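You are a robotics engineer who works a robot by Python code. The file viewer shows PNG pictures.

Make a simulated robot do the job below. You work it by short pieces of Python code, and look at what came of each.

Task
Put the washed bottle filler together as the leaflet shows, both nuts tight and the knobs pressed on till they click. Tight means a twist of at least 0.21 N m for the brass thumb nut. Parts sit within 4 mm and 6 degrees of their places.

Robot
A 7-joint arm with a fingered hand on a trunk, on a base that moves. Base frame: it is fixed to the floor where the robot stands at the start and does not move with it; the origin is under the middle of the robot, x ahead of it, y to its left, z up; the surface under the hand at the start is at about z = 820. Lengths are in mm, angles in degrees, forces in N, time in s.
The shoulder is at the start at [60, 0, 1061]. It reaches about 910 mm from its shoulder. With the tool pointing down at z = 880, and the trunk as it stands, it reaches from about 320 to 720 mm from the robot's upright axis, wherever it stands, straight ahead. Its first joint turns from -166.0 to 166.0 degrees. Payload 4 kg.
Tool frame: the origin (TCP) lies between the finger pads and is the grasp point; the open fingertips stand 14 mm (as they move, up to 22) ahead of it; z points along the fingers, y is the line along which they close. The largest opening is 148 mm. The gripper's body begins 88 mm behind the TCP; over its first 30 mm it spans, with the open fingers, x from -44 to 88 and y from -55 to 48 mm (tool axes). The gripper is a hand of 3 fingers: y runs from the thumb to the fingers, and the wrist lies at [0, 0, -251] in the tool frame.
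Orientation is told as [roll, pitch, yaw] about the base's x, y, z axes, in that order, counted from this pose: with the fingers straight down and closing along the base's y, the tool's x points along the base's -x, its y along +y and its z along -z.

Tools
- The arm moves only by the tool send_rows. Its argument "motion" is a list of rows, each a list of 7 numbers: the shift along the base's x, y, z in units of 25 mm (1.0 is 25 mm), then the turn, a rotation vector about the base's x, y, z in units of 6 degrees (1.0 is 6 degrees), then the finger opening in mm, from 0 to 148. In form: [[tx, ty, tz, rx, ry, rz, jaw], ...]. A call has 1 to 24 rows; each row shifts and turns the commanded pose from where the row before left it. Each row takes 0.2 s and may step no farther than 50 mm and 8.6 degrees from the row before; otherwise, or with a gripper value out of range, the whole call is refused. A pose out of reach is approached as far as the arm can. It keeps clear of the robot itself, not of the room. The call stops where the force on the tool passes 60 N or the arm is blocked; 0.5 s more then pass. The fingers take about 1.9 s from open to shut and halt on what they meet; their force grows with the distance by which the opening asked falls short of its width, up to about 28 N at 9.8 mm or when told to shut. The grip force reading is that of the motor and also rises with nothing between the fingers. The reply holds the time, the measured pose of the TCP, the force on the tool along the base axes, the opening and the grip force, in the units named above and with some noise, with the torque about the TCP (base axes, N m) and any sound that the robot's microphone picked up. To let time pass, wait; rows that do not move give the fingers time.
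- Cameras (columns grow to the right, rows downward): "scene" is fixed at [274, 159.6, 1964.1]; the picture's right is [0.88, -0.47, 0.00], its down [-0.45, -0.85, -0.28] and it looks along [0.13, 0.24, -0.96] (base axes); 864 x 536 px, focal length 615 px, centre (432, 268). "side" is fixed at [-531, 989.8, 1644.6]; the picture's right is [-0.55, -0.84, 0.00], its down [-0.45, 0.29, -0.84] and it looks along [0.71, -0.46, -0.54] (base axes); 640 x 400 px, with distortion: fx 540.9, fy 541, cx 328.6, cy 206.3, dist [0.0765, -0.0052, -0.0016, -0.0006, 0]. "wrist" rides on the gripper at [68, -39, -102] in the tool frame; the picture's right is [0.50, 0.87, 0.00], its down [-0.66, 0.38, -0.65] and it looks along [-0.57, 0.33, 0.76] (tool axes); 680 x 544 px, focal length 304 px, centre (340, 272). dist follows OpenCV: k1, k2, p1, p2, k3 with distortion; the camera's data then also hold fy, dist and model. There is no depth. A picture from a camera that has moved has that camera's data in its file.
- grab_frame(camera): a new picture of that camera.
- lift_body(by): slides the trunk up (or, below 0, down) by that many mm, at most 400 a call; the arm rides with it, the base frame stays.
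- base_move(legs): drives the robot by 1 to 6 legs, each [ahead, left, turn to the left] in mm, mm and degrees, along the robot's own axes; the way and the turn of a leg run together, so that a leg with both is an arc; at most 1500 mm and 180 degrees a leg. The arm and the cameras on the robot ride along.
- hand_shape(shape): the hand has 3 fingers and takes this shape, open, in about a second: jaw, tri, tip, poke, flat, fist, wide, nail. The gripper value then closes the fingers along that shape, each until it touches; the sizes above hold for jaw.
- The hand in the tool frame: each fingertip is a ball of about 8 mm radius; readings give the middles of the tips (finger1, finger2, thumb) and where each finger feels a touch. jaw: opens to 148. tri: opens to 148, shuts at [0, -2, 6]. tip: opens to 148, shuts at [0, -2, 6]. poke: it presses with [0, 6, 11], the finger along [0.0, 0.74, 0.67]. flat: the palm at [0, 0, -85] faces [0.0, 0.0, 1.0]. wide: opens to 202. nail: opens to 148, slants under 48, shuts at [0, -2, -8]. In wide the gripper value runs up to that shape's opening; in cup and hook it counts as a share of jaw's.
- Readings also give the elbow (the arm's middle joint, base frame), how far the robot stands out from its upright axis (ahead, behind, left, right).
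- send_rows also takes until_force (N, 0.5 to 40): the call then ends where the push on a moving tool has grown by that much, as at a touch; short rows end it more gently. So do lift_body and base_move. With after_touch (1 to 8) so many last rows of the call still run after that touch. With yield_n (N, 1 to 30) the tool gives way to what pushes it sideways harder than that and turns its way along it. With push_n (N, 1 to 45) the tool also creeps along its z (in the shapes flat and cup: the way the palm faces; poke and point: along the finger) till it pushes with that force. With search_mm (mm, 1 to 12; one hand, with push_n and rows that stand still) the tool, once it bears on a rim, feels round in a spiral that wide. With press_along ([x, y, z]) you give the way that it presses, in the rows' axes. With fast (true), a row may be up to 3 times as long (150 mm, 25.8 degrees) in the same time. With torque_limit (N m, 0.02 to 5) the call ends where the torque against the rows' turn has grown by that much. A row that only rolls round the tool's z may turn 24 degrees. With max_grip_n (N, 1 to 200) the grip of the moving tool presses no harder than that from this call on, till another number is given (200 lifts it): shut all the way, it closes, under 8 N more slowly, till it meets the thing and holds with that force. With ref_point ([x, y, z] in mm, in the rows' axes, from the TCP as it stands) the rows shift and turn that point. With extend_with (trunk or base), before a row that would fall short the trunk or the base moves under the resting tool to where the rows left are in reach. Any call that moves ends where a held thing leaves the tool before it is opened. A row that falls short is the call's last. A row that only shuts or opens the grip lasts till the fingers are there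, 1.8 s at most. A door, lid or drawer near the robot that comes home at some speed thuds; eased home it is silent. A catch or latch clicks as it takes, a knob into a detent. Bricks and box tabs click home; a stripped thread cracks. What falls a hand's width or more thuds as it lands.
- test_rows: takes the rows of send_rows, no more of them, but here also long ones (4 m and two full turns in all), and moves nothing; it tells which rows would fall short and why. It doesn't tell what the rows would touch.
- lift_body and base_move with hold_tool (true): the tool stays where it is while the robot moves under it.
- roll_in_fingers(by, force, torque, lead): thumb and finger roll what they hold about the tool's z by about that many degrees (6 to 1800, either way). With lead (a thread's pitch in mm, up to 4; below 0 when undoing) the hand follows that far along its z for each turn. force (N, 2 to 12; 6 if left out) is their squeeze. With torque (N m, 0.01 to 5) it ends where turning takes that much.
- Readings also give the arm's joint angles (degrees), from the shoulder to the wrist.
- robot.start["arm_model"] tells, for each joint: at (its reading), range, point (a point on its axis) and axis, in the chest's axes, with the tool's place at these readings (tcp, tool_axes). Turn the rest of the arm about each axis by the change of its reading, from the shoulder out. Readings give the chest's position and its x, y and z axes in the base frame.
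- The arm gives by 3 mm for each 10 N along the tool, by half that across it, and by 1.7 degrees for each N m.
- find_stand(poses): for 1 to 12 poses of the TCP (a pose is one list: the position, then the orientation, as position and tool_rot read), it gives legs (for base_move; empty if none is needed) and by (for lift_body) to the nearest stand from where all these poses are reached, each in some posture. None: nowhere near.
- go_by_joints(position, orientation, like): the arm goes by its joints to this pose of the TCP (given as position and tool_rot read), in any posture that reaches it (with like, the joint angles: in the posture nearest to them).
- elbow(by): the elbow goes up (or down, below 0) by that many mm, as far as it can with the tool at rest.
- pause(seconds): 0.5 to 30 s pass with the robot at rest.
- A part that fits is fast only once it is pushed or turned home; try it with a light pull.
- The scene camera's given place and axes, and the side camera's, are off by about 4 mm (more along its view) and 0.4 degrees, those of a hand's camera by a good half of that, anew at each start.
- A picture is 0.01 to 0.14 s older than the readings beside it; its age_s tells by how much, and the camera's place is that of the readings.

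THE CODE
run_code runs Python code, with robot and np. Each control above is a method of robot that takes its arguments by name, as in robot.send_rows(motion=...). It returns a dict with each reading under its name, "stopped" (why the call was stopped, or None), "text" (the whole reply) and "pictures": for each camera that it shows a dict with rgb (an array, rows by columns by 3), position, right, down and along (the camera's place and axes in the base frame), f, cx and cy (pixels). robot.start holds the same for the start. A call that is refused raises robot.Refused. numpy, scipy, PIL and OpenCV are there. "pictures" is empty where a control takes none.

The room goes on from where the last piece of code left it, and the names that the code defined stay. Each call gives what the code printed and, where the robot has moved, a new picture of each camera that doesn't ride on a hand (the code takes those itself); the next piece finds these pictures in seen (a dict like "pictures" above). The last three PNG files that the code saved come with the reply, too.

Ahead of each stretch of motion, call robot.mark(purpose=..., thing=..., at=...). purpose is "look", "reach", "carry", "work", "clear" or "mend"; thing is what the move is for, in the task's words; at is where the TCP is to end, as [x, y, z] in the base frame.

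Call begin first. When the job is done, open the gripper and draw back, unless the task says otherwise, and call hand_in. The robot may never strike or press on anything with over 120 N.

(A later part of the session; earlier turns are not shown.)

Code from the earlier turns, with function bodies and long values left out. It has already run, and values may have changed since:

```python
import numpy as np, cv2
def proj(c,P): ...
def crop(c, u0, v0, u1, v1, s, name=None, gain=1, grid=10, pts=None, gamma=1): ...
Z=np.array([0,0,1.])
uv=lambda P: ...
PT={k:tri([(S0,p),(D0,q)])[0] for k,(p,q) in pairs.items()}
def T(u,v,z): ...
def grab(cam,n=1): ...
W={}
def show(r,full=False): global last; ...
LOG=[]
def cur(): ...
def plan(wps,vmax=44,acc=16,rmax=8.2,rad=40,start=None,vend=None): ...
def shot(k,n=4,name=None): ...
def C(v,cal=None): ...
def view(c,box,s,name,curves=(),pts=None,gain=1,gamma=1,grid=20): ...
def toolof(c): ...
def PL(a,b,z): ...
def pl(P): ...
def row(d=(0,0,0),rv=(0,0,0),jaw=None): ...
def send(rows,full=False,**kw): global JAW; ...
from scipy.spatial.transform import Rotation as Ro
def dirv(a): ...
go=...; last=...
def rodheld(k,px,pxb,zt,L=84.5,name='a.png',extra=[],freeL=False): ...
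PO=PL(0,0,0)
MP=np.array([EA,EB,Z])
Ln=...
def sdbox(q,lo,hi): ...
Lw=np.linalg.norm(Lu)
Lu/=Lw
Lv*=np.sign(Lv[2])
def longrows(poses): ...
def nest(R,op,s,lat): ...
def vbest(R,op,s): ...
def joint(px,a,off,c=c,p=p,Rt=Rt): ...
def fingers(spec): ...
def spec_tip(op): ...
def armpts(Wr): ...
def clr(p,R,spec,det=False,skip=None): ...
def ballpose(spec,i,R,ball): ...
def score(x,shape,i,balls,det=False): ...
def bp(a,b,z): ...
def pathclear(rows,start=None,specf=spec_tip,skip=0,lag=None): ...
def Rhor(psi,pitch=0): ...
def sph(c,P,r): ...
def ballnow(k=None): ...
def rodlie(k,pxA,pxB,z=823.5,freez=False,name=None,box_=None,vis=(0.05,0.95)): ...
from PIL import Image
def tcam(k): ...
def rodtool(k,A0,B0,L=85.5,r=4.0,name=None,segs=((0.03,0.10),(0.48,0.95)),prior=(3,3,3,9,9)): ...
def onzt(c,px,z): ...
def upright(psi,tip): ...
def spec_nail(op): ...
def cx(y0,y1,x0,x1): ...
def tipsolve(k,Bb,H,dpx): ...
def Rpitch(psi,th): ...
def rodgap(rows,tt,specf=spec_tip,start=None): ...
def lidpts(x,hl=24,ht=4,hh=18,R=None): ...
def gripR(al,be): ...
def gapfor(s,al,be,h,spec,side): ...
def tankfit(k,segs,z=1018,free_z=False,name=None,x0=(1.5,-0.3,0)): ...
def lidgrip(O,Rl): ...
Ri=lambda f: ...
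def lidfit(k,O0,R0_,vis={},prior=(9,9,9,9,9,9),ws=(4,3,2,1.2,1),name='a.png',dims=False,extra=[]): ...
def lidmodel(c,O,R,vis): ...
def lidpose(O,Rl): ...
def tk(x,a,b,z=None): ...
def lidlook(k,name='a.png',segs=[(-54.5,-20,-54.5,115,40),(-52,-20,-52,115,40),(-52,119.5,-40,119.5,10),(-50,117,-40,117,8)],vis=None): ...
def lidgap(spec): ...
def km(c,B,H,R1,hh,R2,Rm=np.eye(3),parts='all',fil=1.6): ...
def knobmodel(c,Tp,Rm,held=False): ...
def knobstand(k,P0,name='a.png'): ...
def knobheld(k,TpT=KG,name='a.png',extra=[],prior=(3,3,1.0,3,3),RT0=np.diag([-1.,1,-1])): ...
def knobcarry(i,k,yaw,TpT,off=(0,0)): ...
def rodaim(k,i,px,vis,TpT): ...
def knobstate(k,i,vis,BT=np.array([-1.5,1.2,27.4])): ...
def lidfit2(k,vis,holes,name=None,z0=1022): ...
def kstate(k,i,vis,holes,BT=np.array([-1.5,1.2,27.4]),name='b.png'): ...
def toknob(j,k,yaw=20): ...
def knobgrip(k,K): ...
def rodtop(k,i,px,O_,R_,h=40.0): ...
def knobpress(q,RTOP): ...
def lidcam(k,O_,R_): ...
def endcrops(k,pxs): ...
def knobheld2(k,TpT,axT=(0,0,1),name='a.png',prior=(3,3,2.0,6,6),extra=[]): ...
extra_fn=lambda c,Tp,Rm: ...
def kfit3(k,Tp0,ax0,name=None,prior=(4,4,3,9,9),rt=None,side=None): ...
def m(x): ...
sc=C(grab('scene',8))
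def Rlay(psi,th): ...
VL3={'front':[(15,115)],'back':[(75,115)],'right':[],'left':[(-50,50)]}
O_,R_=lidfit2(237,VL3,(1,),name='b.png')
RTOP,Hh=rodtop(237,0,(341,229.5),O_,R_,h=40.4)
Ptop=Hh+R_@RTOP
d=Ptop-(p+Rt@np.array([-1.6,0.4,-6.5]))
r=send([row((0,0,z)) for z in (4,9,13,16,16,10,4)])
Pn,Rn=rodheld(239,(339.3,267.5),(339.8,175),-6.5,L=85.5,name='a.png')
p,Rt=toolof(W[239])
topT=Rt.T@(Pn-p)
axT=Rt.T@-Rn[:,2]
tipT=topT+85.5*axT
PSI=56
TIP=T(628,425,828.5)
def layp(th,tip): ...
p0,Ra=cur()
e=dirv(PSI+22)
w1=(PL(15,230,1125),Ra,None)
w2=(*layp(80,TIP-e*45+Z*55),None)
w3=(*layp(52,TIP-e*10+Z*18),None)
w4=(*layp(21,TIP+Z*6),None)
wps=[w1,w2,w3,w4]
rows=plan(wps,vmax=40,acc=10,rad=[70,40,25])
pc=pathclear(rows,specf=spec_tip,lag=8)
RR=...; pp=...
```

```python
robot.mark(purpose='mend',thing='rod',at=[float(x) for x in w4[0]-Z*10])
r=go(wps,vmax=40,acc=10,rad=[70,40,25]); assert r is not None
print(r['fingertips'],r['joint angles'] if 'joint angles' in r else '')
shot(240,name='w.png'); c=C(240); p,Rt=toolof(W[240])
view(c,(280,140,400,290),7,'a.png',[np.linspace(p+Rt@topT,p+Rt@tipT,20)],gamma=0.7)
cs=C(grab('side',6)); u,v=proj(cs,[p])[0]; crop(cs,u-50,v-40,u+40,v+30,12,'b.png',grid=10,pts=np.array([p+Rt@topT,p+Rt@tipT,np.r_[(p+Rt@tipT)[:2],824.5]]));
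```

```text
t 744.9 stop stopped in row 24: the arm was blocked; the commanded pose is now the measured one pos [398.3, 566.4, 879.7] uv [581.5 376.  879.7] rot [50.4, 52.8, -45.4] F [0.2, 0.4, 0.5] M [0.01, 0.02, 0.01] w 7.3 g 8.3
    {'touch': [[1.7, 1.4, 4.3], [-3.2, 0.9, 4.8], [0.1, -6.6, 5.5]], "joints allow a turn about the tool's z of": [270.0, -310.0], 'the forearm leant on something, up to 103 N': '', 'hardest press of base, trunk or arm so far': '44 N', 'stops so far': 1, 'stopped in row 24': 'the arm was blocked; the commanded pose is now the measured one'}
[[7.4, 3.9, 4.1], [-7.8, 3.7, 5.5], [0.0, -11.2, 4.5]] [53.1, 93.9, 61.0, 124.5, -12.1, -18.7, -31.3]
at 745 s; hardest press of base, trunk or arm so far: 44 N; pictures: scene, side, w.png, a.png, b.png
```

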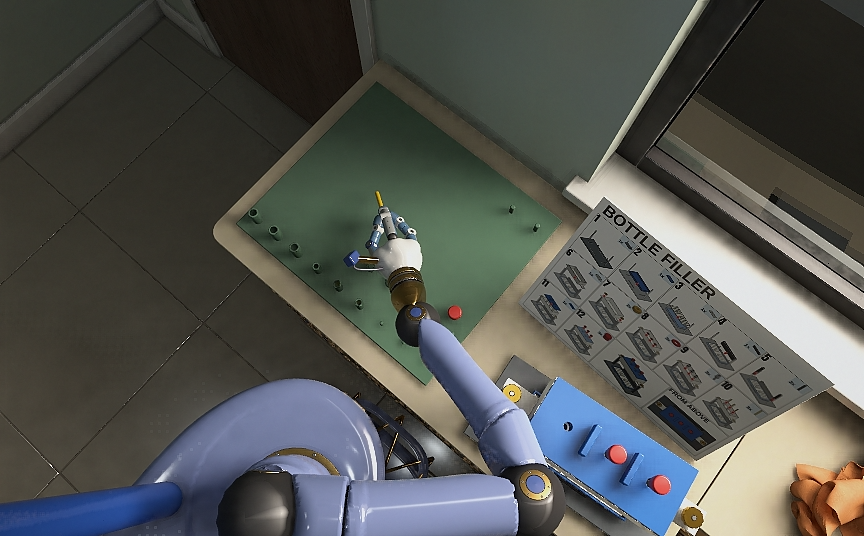

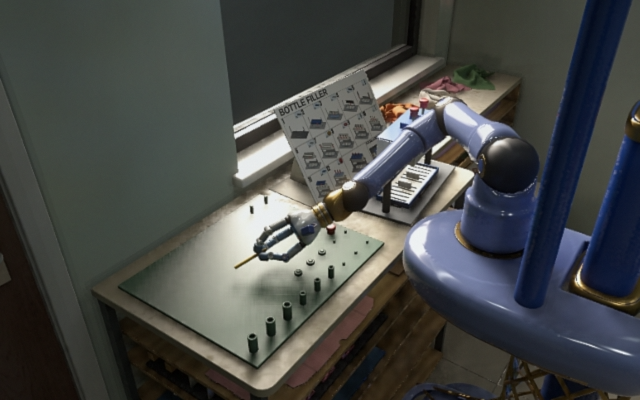

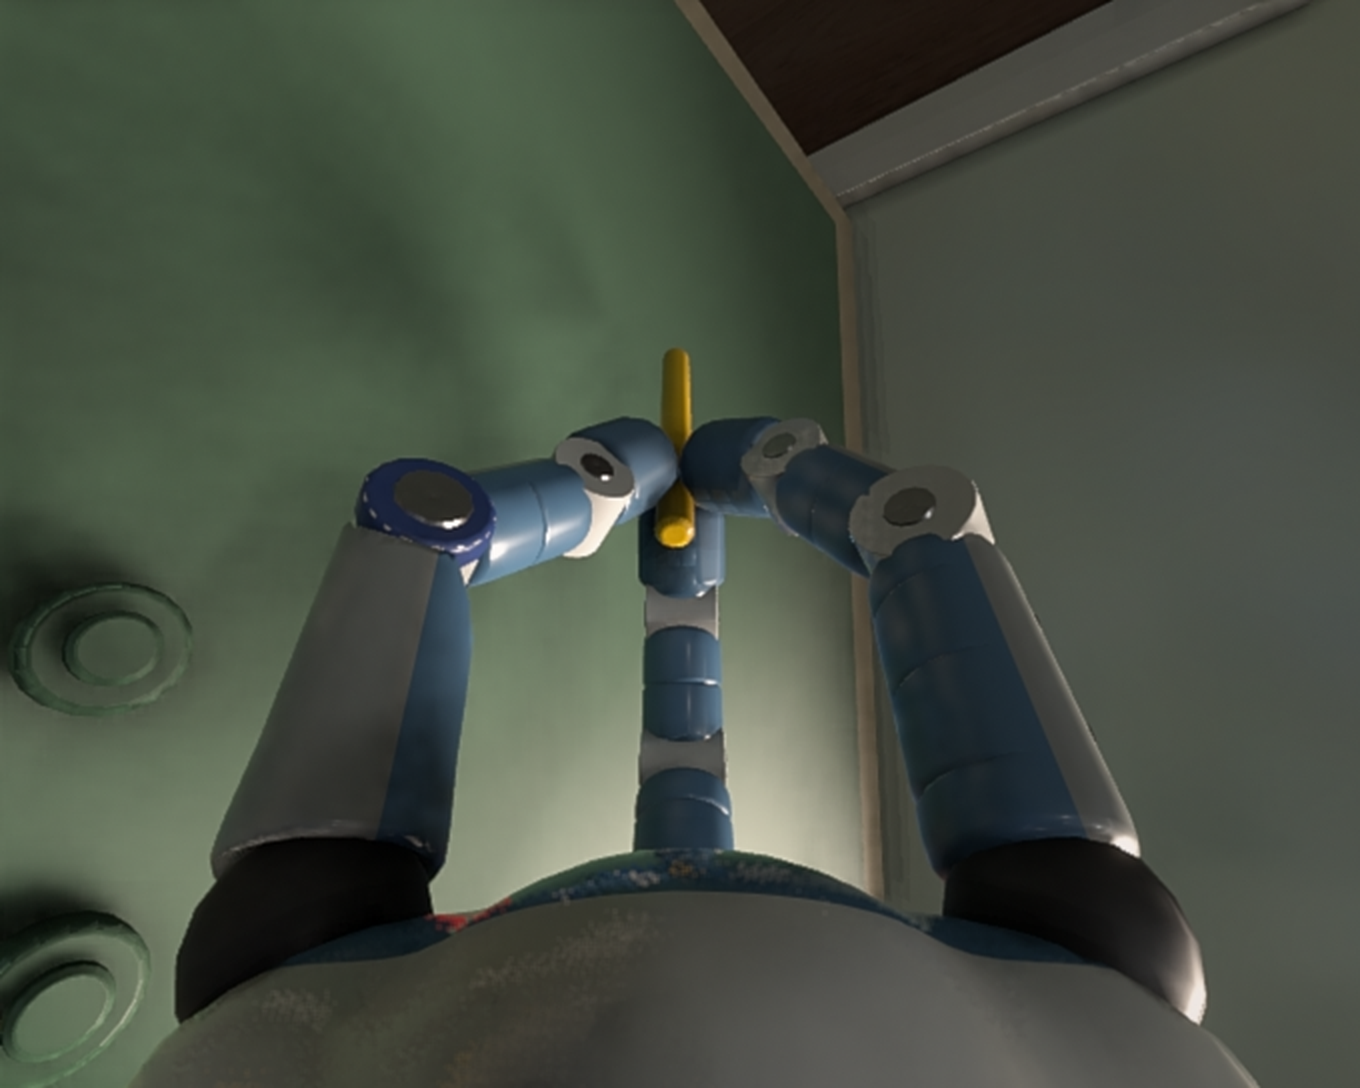

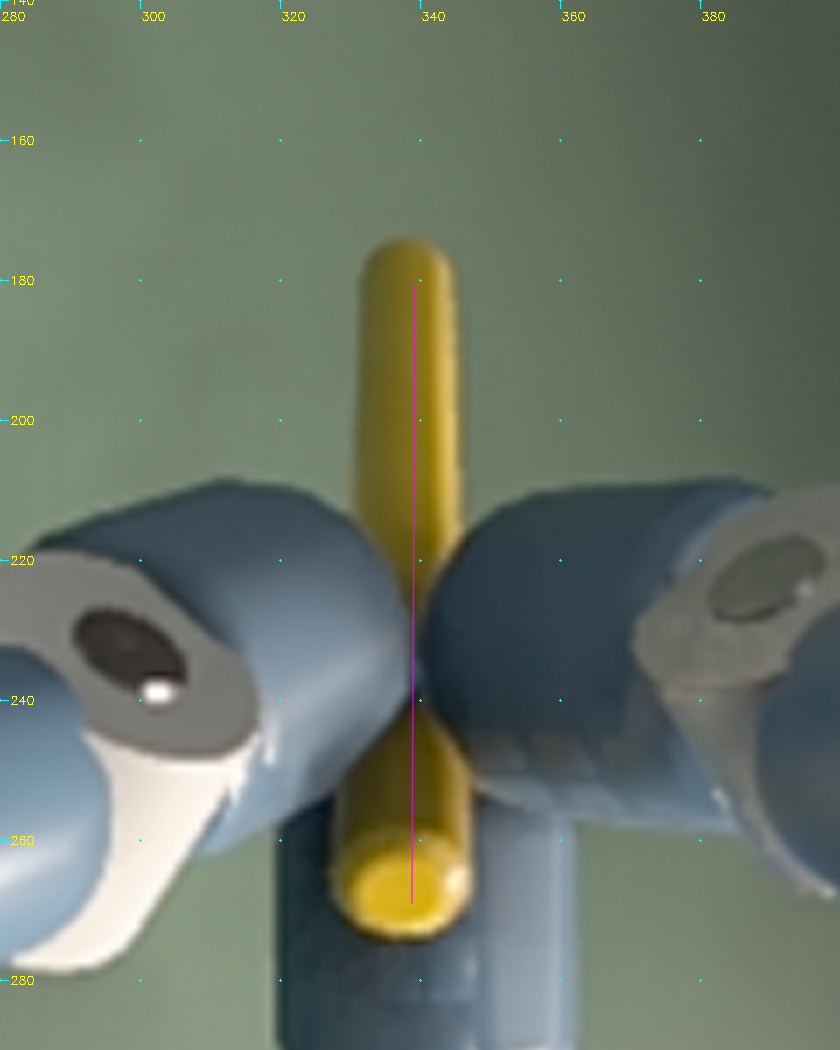

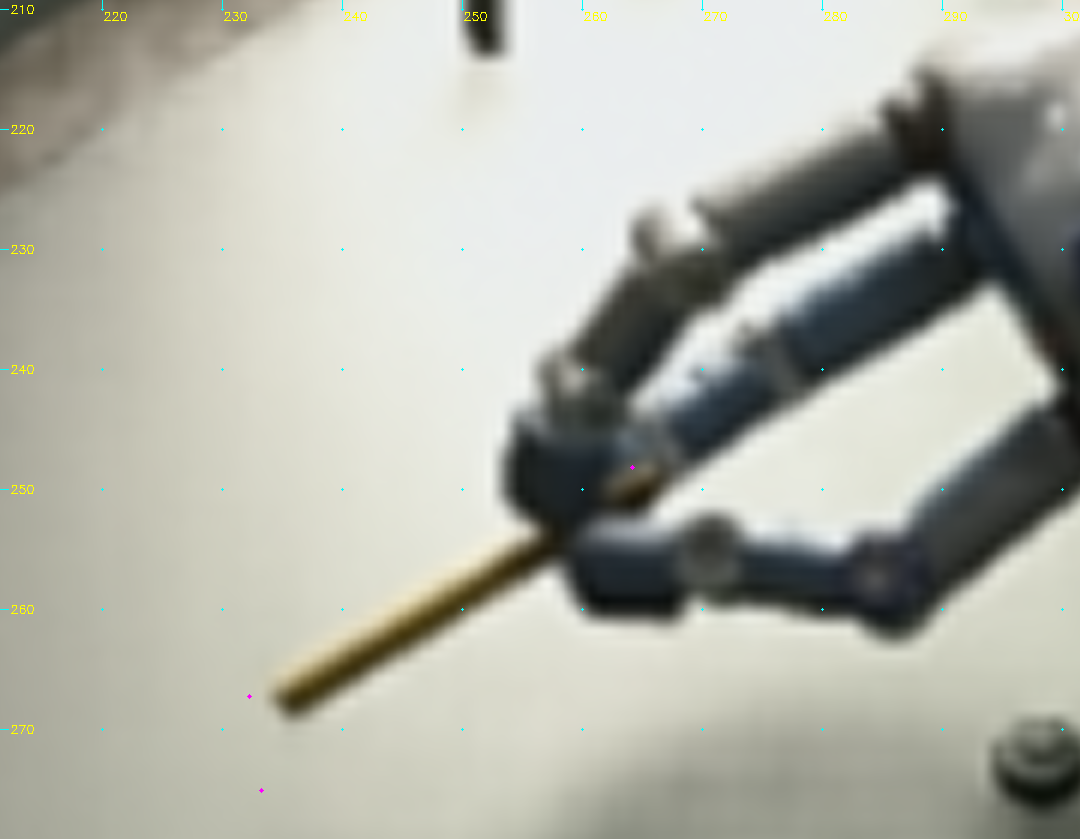

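```python
print(LOG[-1])
sc2=C(grab('scene',8)); 
a=crop(sc,450,330,720,536,4.5,None,grid=20); b=crop(sc2,450,330,720,536,4.5,None,grid=20)
Image.fromarray(np.vstack([a,b])).save('a.png')
cs2=C(grab('side',8)); crop(cs2,330,80,500,240,7,'b.png',grid=20)
E=np.array(last['elbow']); p0,Ra=cur(); Wr=p0-251*Ra[:,2]
print('elbow',E,uv(E),pl(E),'wrist',uv(Wr),pl(Wr))
for t in np.linspace(0,1,11): print(pl(Wr+(E-Wr)*t).round(0))
```

```text
t: 744.9
position: [398.3, 566.4, 879.7]
tool_rot: [50.4, 52.8, -45.4]
ft_force: [0.2, 0.4, 0.5]
torque: [0.01, 0.02, 0.01]
grip_width: 7.3
grasp_force: 8.3
shape: tip
fingertips: [[7.4, 3.9, 4.1], [-7.8, 3.7, 5.5], [0.0, -11.2, 4.5]]
touch: [[1.7, 1.4, 4.3], [-3.2, 0.9, 4.8], [0.1, -6.6, 5.5]]
joint angles: [53.1, 93.9, 61.0, 124.5, -12.1, -18.7, -31.3]
elbow: [359.4, 41.9, 1104.6]
joints allow a turn about the tool's z of: [270.0, -310.0]
the forearm leant on something, up to 103 N
trunk travel left (down, up): [-581.0, 9.0]
robot x, y, heading: [1.6, 164.9, 21.7]
stands out: [544.0, 334.0, 341.0, 327.0]
chest position: [0.0, 164.4, 1145.2]
chest axes: [[0.9279, 0.3728, -0.0001], [-0.3728, 0.9279, 0.0001], [0.0002, -0.0001, 1.0]]
hardest press of base, trunk or arm so far: 44 N
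stops so far: 1
stopped in row 24: the arm was blocked; the commanded pose is now the measured one
elbow [ 359.4   41.9 1104.6] [ 348.9  -95.8 1104.6] [-117.96   75.28 1104.6 ] wrist [451.9 184.  976.4] [  9.   345.   976.43]
[  9. 345. 976.]
[ -4. 318. 989.]
[ -16.  291. 1002.]
[ -29.  264. 1015.]
[ -42.  237. 1028.]
[ -54.  210. 1041.]
[ -67.  183. 1053.]
[ -80.  156. 1066.]
[ -93.  129. 1079.]
[-105.  102. 1092.]
[-118.   75. 1105.]
at 745 s; hardest press of base, trunk or arm so far: 44 N; pictures: a.png, b.png
```

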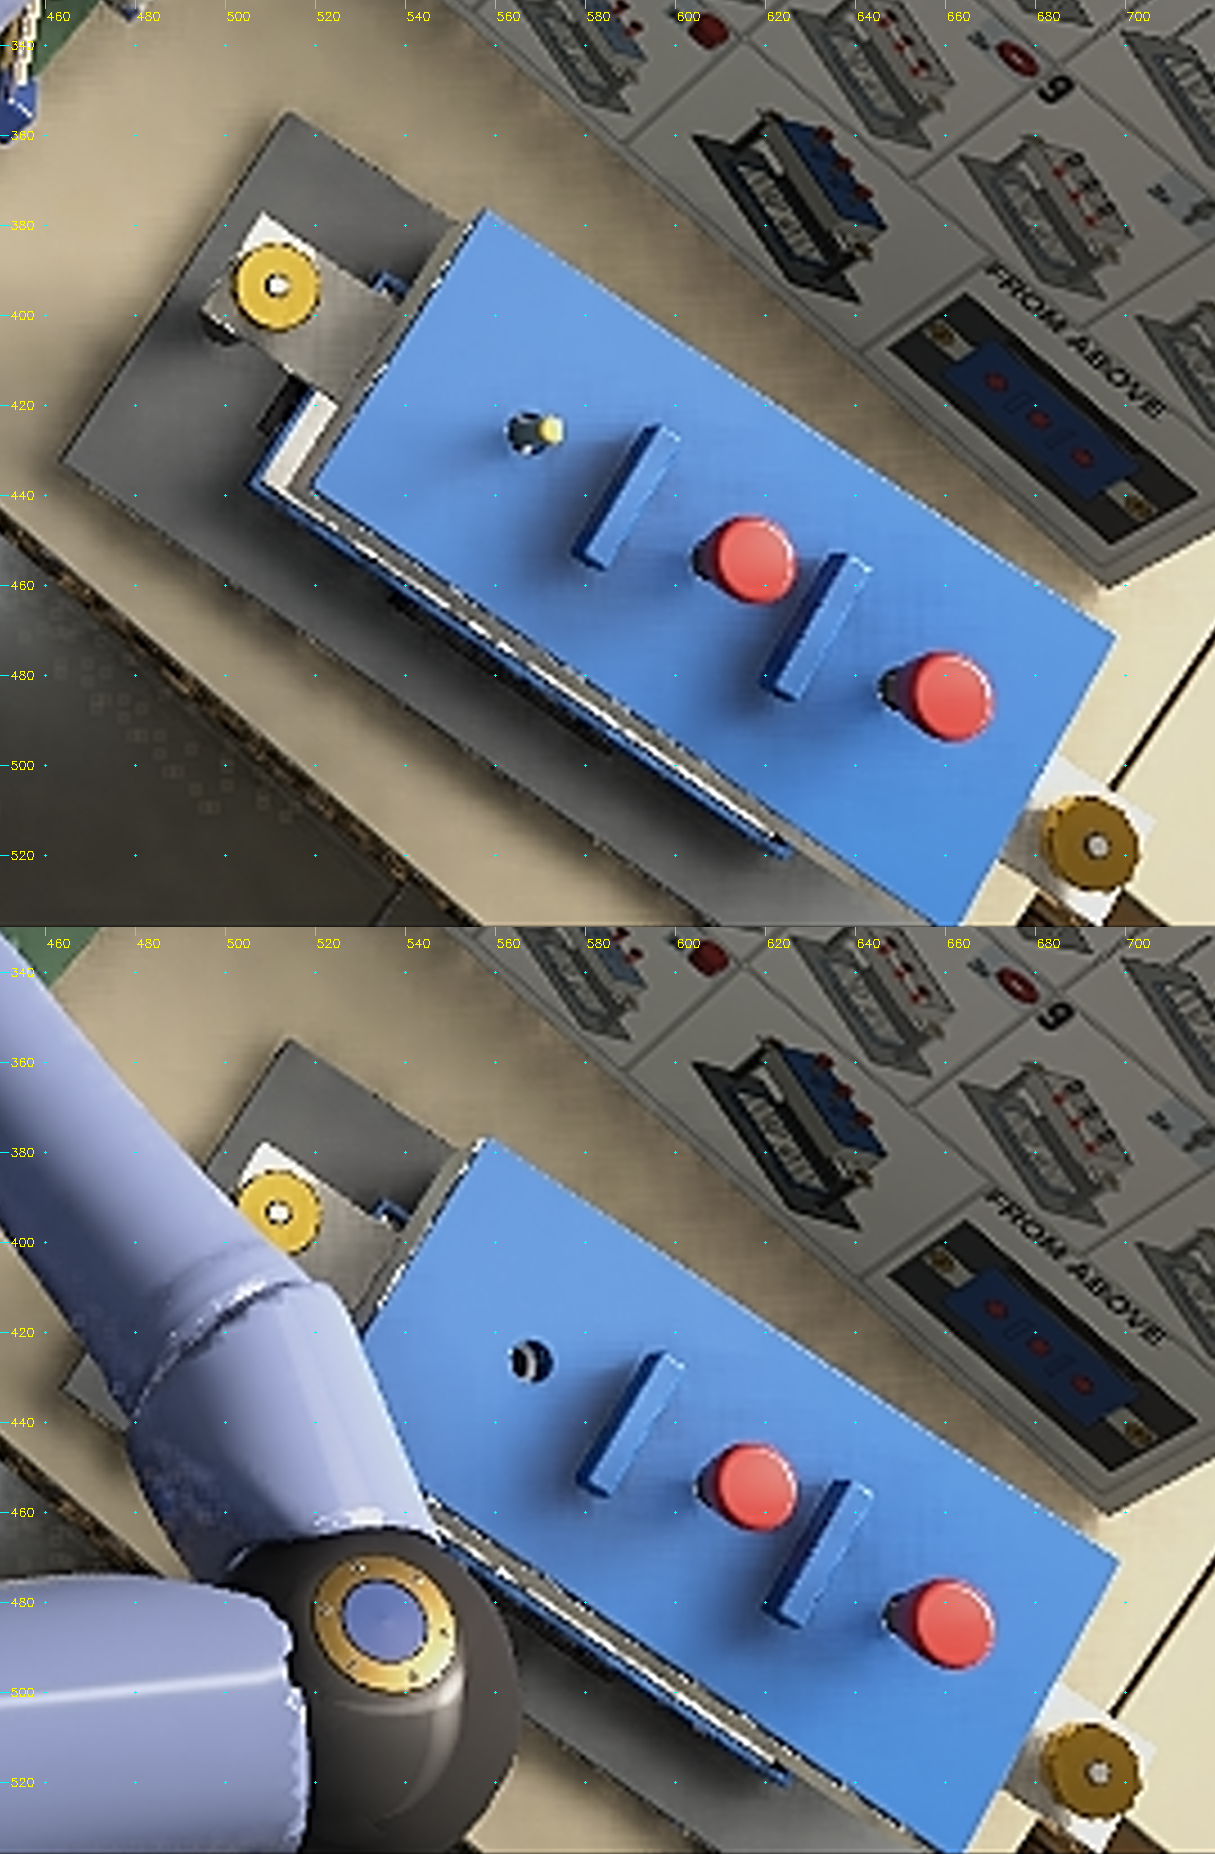

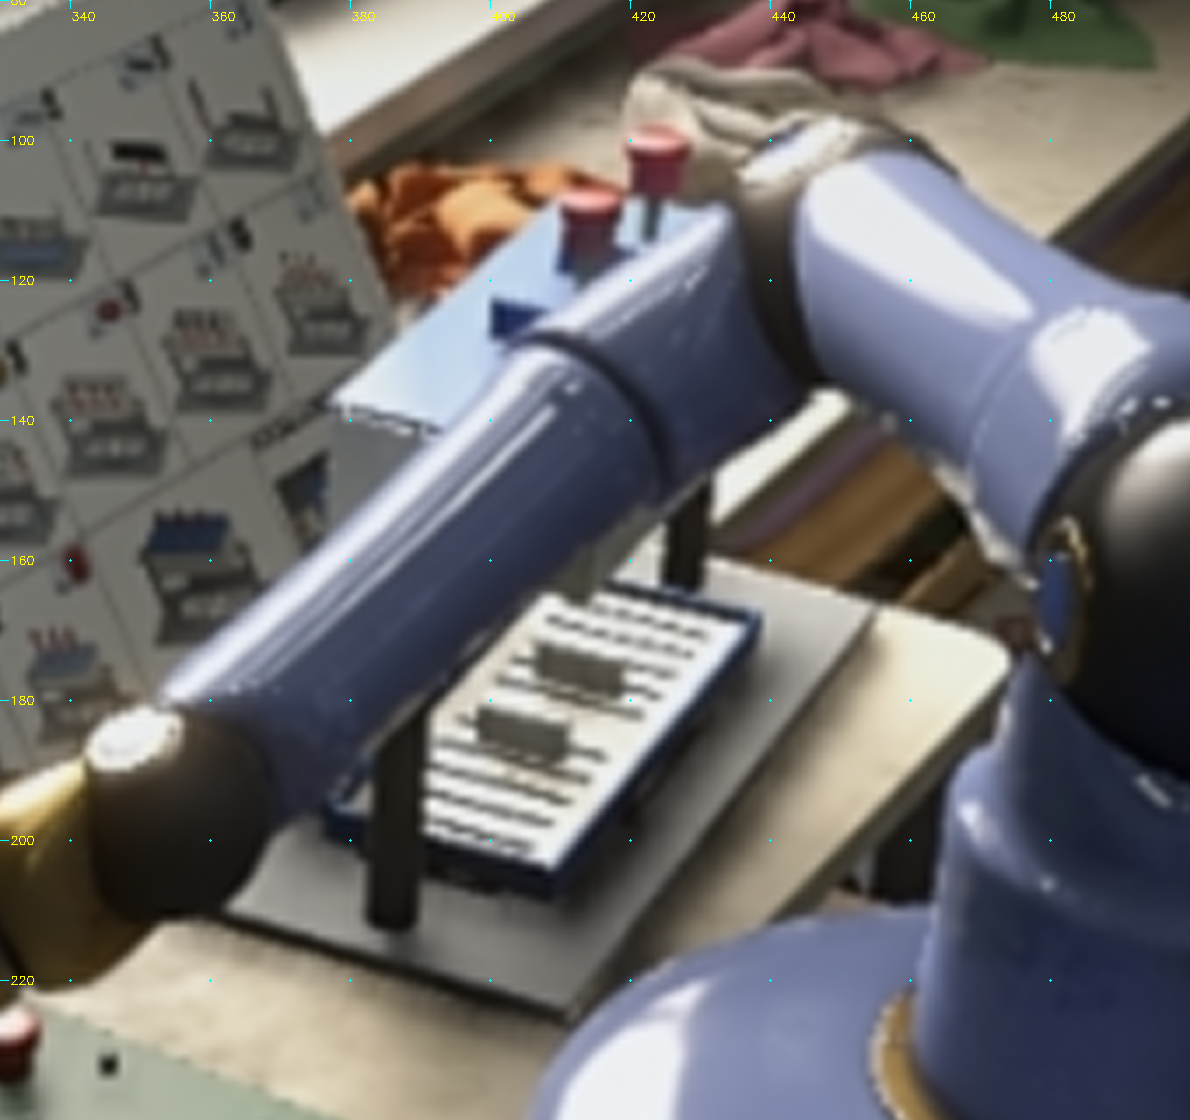

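```python
AM=robot.start['arm_model']; print(AM)
def parse(t):
    d={}
    for l in t.split('\n'):
        if ': ' in l:
            k,v=l.split(': ',1)
            try: d[k]=eval(v)
            except Exception: d[k]=v
    return d
for i,t in enumerate(LOG):
    d=parse(t)
    if 'tool_rot' in d and (abs(d['tool_rot'][0])>25 or abs(d['tool_rot'][1])>25 or i>=len(LOG)-3 or (505<d['t']<545)):
        print(i,d['t'],uv(np.array(d['position'])),d['tool_rot'],d['joint angles'],'E',uv(np.array(d['elbow'])),d['chest position'][2])
```

```text
{'at': [-13.97, -10.89, -13.3, 114.47, -2.56, 76.15, -88.48], 'range': [[-164.0, 164.0], [-84.0, 118.0], [-147.0, 147.0], [2.0, 147.0], [-164.0, 164.0], [-115.0, 115.0], [-172.0, 172.0]], 'point': [[60.0, -0.1, -161.7], [60.0, -0.1, 0.2], [41.5, -4.7, 99.4], [34.2, -15.2, 337.4], [143.4, -13.9, 348.1], [356.9, -8.2, 295.4], [356.8, -8.2, 225.4]], 'axis': [[0.0, 0.0001, -1.0], [-0.2414, 0.9704, 0.0001], [-0.1833, -0.0457, 0.982], [-0.0158, 0.9989, 0.0435], [0.9705, 0.0257, -0.2395], [-0.0265, 0.9996, 0.0001], [-0.0002, 0.0001, -1.0]], 'slides': [False, False, False, False, False, False, False], 'tcp': [356.8, -8.2, 44.7], 'tool_axes': [[-1.0, 0.0, 0.0002], [0.0, 1.0, 0.0001], [-0.0002, 0.0001, -1.0]]}
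205 517.0 [427.2 418.  933.1] [-0.5, 0.1, 19.9] [-26.9, 28.9, 17.4, 117.0, -14.4, 36.4, -34.0] E [ 290.6  251.  1426.5] 1147.1
206 519.1 [428.2 418.4 904.5] [-0.3, -0.1, 19.9] [-28.1, 32.9, 15.7, 117.1, -16.3, 32.2, -32.7] E [ 302.8  261.6 1410.7] 1147.1
207 520.3 [425.9 418.8 956.8] [-0.2, -0.1, 19.9] [-25.6, 25.9, 18.8, 116.8, -13.0, 39.5, -35.2] E [ 278.7  238.8 1436.8] 1147.1
208 525.0 [ 474.8 -161.3 1089.5] [-0.4, -0.2, 10.2] [31.1, 22.8, -13.4, 92.8, 5.4, 64.5, -124.2] E [ 257.9   57.7 1446.4] 1147.1
209 528.0 [ 472.9 -159.4 1056.8] [-1.4, -0.6, 10.2] [30.8, 24.3, -13.0, 97.0, 5.2, 58.2, -123.8] E [ 264.8   57.3 1440. ] 1147.1
210 529.2 [ 472.9 -159.5 1056.6] [-1.4, -0.5, 10.2] [30.8, 24.3, -13.0, 97.1, 5.2, 58.1, -123.8] E [ 264.8   57.3 1440. ] 1147.1
211 531.7 [ 581.   -91.4 1074.2] [0.0, 0.1, 54.7] [27.2, 31.4, -0.9, 81.3, 0.5, 67.3, -151.0] E [ 306.3   55.6 1416.5] 1147.1
212 538.6 [563.3 -59.1 883.9] [-24.1, -36.4, -46.0] [-23.1, 60.9, -40.1, 96.5, -11.1, 40.7, -7.6] E [ 414.9  250.3 1284.4] 1145.6
213 546.7 [ 583.9 -249.3  883.9] [-24.1, -36.4, -46.0] [3.3, 67.4, -37.3, 76.0, -13.7, 39.1, -22.2] E [ 442.4  111.4 1247.2] 1145.7
214 549.1 [ 588.8 -250.1  870.4] [-24.1, -36.4, -46.0] [3.7, 69.3, -36.9, 74.5, -13.5, 39.0, -21.5] E [ 442.3  108.7 1237.1] 1145.7
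215 551.0 [ 572.1 -251.2  870.8] [-24.0, -36.5, -46.0] [3.0, 67.8, -37.7, 79.2, -14.1, 35.8, -21.2] E [ 441.8  111.7 1248.4] 1145.7
216 554.4 [ 569.9 -315.6  871.3] [-24.1, -36.4, -45.9] [12.2, 70.8, -35.8, 69.4, -14.4, 37.3, -26.5] E [ 438.7   61.  1230.5] 1145.7
217 561.9 [ 553.8 -136.2  869.4] [-24.0, -36.6, -46.0] [-13.4, 62.8, -39.5, 95.1, -14.3, 34.5, -10.8] E [ 428.4  199.5 1275. ] 1145.7
218 565.7 [546.4 -52.7 870.9] [-24.1, -36.4, -46.0] [-24.0, 60.6, -39.1, 100.4, -13.0, 37.8, -4.3] E [ 411.9  257.2 1287.1] 1145.7
226 580.8 [428.3 306.4 933.4] [-73.0, 87.4, -166.9] [55.0, 75.3, 26.6, 139.7, 83.9, 56.5, -114.1] E [ 325.7 -112.9 1197.9] 1144.0
227 581.7 [434.3 308.8 921.4] [-71.3, 87.2, -165.2] [54.1, 77.3, 26.3, 137.8, 84.0, 56.3, -114.3] E [ 333.3 -111.9 1187.9] 1144.0
228 583.6 [434.4 310.9 905. ] [-70.4, 87.3, -164.0] [53.2, 80.3, 25.4, 135.3, 83.5, 56.4, -115.1] E [ 335.8 -109.  1172. ] 1144.0
229 584.4 [434.5 311.9 896.1] [-70.6, 87.4, -164.3] [52.9, 81.5, 24.8, 134.2, 83.1, 56.5, -115.2] E [ 336.1 -110.4 1161.3] 1144.0
230 585.4 [434.6 311.9 896.1] [-69.9, 87.3, -163.8] [52.9, 81.5, 24.8, 134.2, 83.1, 56.5, -115.2] E [ 336.1 -110.4 1161.3] 1144.0
312 736.7 [ 468.5  -91.6 1054.9] [0.2, 0.3, -69.9] [16.9, 18.3, -21.8, 106.8, 8.4, 56.4, -40.5] E [ 253.2   98.  1453.7] 1145.5
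313 738.7 [ 469.   -91.5 1126.4] [0.3, 0.3, -69.9] [16.2, 13.6, -22.3, 99.5, 5.8, 68.0, -38.3] E [ 224.5  104.2 1466.7] 1145.6
314 744.9 [581.5 376.  879.7] [50.4, 52.8, -45.4] [53.1, 93.9, 61.0, 124.5, -12.1, -18.7, -31.3] E [ 348.9  -95.8 1104.6] 1145.2
at 745 s; hardest press of base, trunk or arm so far: 44 N; pictures: none, as the robot has not moved
```

```python
AX=np.array(AM['axis']); AX/=np.linalg.norm(AX,axis=1)[:,None]; AP=np.array(AM['point']); Q0=np.array(AM['at']); QR=np.array(AM['range'])
TA=np.array(AM['tool_axes']).T
def chest(r=None):
    r=r or last; return np.array(r['chest position']),np.array(r['chest axes']).T
def fk(q,ch):
    R=np.eye(3); t=np.zeros(3); P=[];A=[]
    for i in range(7):
        P.append(R@AP[i]+t); A.append(R@AX[i]); Ri=Ro.from_rotvec(AX[i]*np.radians(q[i]-Q0[i])).as_matrix()
        t=t+R@(AP[i]-Ri@AP[i]); R=R@Ri
    c0,Rc=ch
    return Rc@(R@np.array(AM['tcp'])+t)+c0,Rc@R@TA,np.array(P)@Rc.T+c0,np.array(A)@Rc.T
def ikstep(q,p,R,ch,wq=np.ones(7),bias=0,qb=Q0,it=8,lam=0.01):
    q=q.copy()
    for k in range(it):
        pf,Rf,P,A=fk(q,ch); e=np.r_[(p-pf)/1000,Ro.from_matrix(R@Rf.T).as_rotvec()*0.3]
        J=np.vstack([np.cross(A,pf-P).T/1000,A.T*0.3]); Wi=np.diag(1/wq)
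        Jp=Wi@J.T@np.linalg.inv(J@Wi@J.T+lam**2*np.eye(6))
        dq=Jp@e+(np.eye(7)-Jp@J)@(bias*np.radians(qb-q))
        q=np.clip(q+np.degrees(dq),QR[:,0],QR[:,1])
    return q
def simrows(rows,q0,ch,sub=2,**kw):
    q=np.array(q0,float); p,R,_,_=fk(q,ch); out=[]
    for w in rows:
        for s in range(sub):
            p=p+25*np.array(w[:3])/sub; R=Ro.from_rotvec(np.radians(6*np.array(w[3:6]))/sub).as_matrix()@R
            q=ikstep(q,p,R,ch,**kw)
        out.append(q.copy())
    return np.array(out)
d=parse(LOG[313]); ch=chest(d); pf,Rf,P,A=fk(d['joint angles'],ch); print(pf,d['position'],P[3],d['elbow'],P[1],uv(P[1]))
d2=parse(LOG[314]); pf,Rf,P,A=fk(d2['joint angles'],chest(d2)); print(pf,d2['position'],P[3],d2['elbow'],'wrist',P[5],uv(P[5]))
for bias in (0,0.003,0.01):
    Q=simrows(rows,d['joint angles'],ch,bias=bias); print('bias',bias)
    for q in Q[-9:]: print(q.round(0),uv(fk(q,ch)[2][3]).round(0))
```

```text
[ 467.54899628   90.76418169 1126.6821117 ] [469.1, 90.8, 1126.4] [ 168.41421102  183.87866778 1464.96306984] [169.1, 180.7, 1466.7] [  55.63157805  186.6461838  1145.80001   ] [ 121.5  152.2 1145.8]
[397.39876374 565.94575245 879.60981379] [398.3, 566.4, 879.7] [ 358.39745701   40.61686372 1104.73956701] [359.4, 41.9, 1104.6] wrist [349.85145293 339.59978092 976.34347863] [451.6 183.8 976.3]
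bias 0
[-14.  34.   8. 106.  17.  25.  10.] [ 332.  210. 1404.]
[ -1.  36.  21. 112.  24.  13.  -3.] [ 348.  169. 1397.]
[ 16.  44.  38. 117.  25.   1. -14.] [ 371.  103. 1369.]
[ 30.  56.  51. 121.  18. -10. -19.] [ 388.   31. 1316.]
[ 39.  69.  57. 123.   8. -16. -23.] [ 389.  -28. 1249.]
[ 46.  81.  59. 124.  -2. -18. -27.] [ 375.  -70. 1180.]
[ 51.  90.  60. 123. -10. -18. -29.] [ 356.  -91. 1127.]
[ 55.  96.  60. 122. -14. -16. -31.] [ 340. -101. 1093.]
[ 56.  98.  60. 122. -16. -15. -32.] [ 333. -104. 1079.]
bias 0.003
[-20.  34.   0. 106.  26.  27.   3.] [ 326.  227. 1405.]
[ -6.  35.  14. 112.  37.  15. -14.] [ 343.  185. 1400.]
[ 16.  43.  38. 117.  43.   1. -31.] [ 370.  104. 1370.]
[ 32.  58.  54. 121.  34. -11. -37.] [ 388.   17. 1304.]
[ 42.  73.  60. 123.  21. -17. -40.] [ 386.  -43. 1228.]
[ 49.  85.  62. 124.  10. -19. -42.] [ 367.  -80. 1157.]
[ 53.  94.  62. 123.   2. -17. -45.] [ 346.  -98. 1106.]
[ 56.  99.  62. 122.  -2. -16. -46.] [ 330. -105. 1074.]
[ 58. 102.  62. 122.  -4. -15. -47.] [ 322. -107. 1061.]
bias 0.01
[-27.  34.  -8. 106.  34.  29.  -4.] [ 319.  245. 1404.]
[-13.  35.   6. 112.  50.  18. -25.] [ 336.  205. 1402.]
[ 15.  43.  36. 117.  66.   2. -53.] [ 369.  109. 1372.]
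[ 35.  62.  58. 121.  48. -14. -54.] [ 3.890e+02 -1.000e+00  1.285e+03]
[ 43.  75.  63. 123.  29. -19. -49.] [ 383.  -52. 1214.]
[ 50.  87.  63. 124.  15. -19. -48.] [ 364.  -84. 1148.]
[ 54.  95.  63. 123.   6. -17. -48.] [ 344.  -99. 1101.]
[ 57. 100.  63. 122.   0. -16. -49.] [ 328. -105. 1070.]
[ 58. 102.  63. 122.  -2. -15. -49.] [ 321. -107. 1058.]
at 745 s; hardest press of base, trunk or arm so far: 44 N; pictures: none, as the robot has not moved
```

```python
def armclr(q,ch):
    pf,Rf,P,A=fk(q,ch); S_,E_,W_=P[1],P[3],P[5]
    pts=[[*(E_+(W_-E_)*t),np.interp(t,[0,.45,.55,1],[66,64,52,50])] for t in np.linspace(0,1,21)]+[[*(S_+(E_-S_)*t),66] for t in np.linspace(.3,1,10)]+[[*(W_+(pf-W_)*t),48] for t in (0.15,0.3,0.45)]
    H=np.array(pts); Q=H[:,:3]; rr=H[:,3]; q_=(Q-PO)@MP.T
    l=np.c_[(Q-PT['leafBL'])@Lu,(Q-PT['leafBL'])@Lv,(Q-PT['leafBL'])@Ln]
    return {'tank':(sdbox(q_,[-53,-120,964],[56.5,120,1022])-rr).min(),'knobs':(sdbox(q_,[-26,-88,1000],[28,88,1074])-rr).min(),'nut':(sdbox(q_,[-20,120,815],[20,182,992])-rr).min(),
            'leaf':(sdbox(l,[0,0,-3],[Lw,301,0])-rr).min(),'table':(sdbox(np.array([uv(x) for x in Q]),[390,-500,780],[860,660,854])-rr).min()}
def armreport(Q,ch):
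    for q in Q:
        d=armclr(q,ch); k=min(d,key=d.get); pf,Rf,P,A=fk(q,ch); print(q.round(0).astype(int),'tcp',uv(pf).round(0).astype(int),'E',uv(P[3]).round(0).astype(int),k,round(d[k]),'tank',round(d['tank']))
ch=chest(); q=np.array(last['joint angles']); p_,R_0,P,A=fk(q,ch); QE=[q.copy()]
for i in range(60):
    pf,Rf,P,A=fk(q,ch); J=np.vstack([np.cross(A,pf-P).T/1000,A.T*0.3]); n=np.linalg.svd(J)[2][-1]
    vE=np.cross(A[:3],P[3]-P[:3]).T@n[:3]
    if i==0: sgn=np.sign(vE[2]); nprev=n*sgn
    n=n*np.sign(n@nprev); nprev=n
    q=ikstep(q+4*n,p_,R_0,ch); QE.append(q.copy())
armreport(QE[::3],ch)
```

```text
[ 53  94  61 124 -12 -19 -31] tcp [580 376 880] E [ 348  -97 1105] tank -1 tank -1
[ 52  91  59 124 -19 -20 -22] tcp [580 376 880] E [ 354  -92 1119] tank 6 tank 6
[ 50  89  58 125 -26 -21 -13] tcp [580 376 880] E [ 362  -86 1134] knobs 14 tank 15
[ 48  85  55 125 -32 -23  -4] tcp [580 376 880] E [ 370  -78 1151] knobs 19 tank 26
[ 45  82  53 125 -38 -25   5] tcp [580 376 880] E [ 378  -67 1170] knobs 29 tank 40
[ 42  78  49 125 -43 -29  13] tcp [580 376 880] E [ 387  -53 1191] table 31 tank 56
[ 38  74  45 125 -47 -33  21] tcp [580 376 880] E [ 397  -33 1212] table 31 tank 73
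[ 34  70  40 125 -50 -37  28] tcp [580 376 880] E [ 405  -10 1234] table 31 tank 91
[ 28  66  35 125 -52 -42  34] tcp [580 376 880] E [ 413   18 1254] table 31 tank 109
[ 22  63  29 125 -53 -48  40] tcp [580 376 880] E [ 418   48 1270] table 31 tank 127
[ 16  60  22 125 -53 -53  45] tcp [580 376 880] E [ 422   80 1283] table 31 tank 145
[  9  58  15 125 -52 -58  50] tcp [580 376 880] E [ 424  112 1293] table 31 tank 159
[  2  57   8 125 -52 -63  54] tcp [580 376 880] E [ 424  144 1298] table 31 tank 167
[ -5  57   1 125 -50 -67  58] tcp [580 376 880] E [ 422  177 1300] table 31 tank 174
[-12  57  -6 125 -49 -72  63] tcp [580 376 880] E [ 418  209 1299] table 31 tank 175
[-19  58 -13 125 -47 -77  67] tcp [580 376 880] E [ 412  241 1294] table 31 tank 175
[-26  60 -20 125 -45 -81  71] tcp [580 376 880] E [ 405  273 1286] table 31 tank 175
[-32  62 -27 125 -42 -86  76] tcp [580 376 880] E [ 396  304 1274] table 31 tank 175
[-38  65 -34 125 -39 -90  81] tcp [580 376 880] E [ 384  333 1258] table 31 tank 175
[-44  69 -40 125 -36 -94  86] tcp [580 376 880] E [ 372  361 1238] table 31 tank 175
[-49  74 -45 125 -32 -98  92] tcp [580 376 880] E [ 357  386 1214] table 31 tank 175
at 745 s; hardest press of base, trunk or arm so far: 44 N; pictures: none, as the robot has not moved
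```

```python
robot.mark(purpose='mend',thing='rod',at=[float(x) for x in cur()[0]])
r=robot.elbow(by=170); LOG.append(r['text']); show(r); print(r['joint angles'],uv(np.array(r['elbow'])))
print(armclr(np.array(r['joint angles']),chest()))
p0,Ra=cur(); print('down in tool',Ra.T@-Z,'tip',uv(p0+Ra@tipT))
shot(241); c=C(241); p,Rt=toolof(W[241])
view(c,(280,140,400,290),7,'a.png',[np.linspace(p+Rt@topT,p+Rt@tipT,20)],gamma=0.7)
sc2=C(grab('scene',8)); crop(sc2,450,330,720,536,4.5,'b.png',grid=20)
cs2=C(grab('side',8)); crop(cs2,345,90,465,230,8,'w.png',grid=20);
```

```text
t 746.5 stop None pos [398.0, 566.5, 879.5] uv [581.2 376.2 879.5] rot [50.6, 53.0, -45.3] F [0.4, 0.2, 0.3] M [0.05, 0.01, 0.01] w 7.3 g 8.0
    {'touch': [[2.7, 1.8, 4.3], [-3.6, 0.8, 4.5], [-0.4, -6.4, 5.4]], 'hardest press of base, trunk or arm so far': '44 N', 'stops so far': 1}
[22.9, 63.1, 29.0, 124.3, -53.2, -47.3, 40.0] [ 416.7   44.  1269. ]
{'tank': np.float64(125.42714230260546), 'knobs': np.float64(127.96306391981076), 'nut': np.float64(89.5290674323532), 'leaf': np.float64(188.60214352272462), 'table': np.float64(30.5)}
down in tool [-0.79863551 -0.46504267  0.38199036] tip [622.  435.9 847.6]
at 746 s; hardest press of base, trunk or arm so far: 44 N; pictures: scene, side, a.png, b.png, w.png
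```

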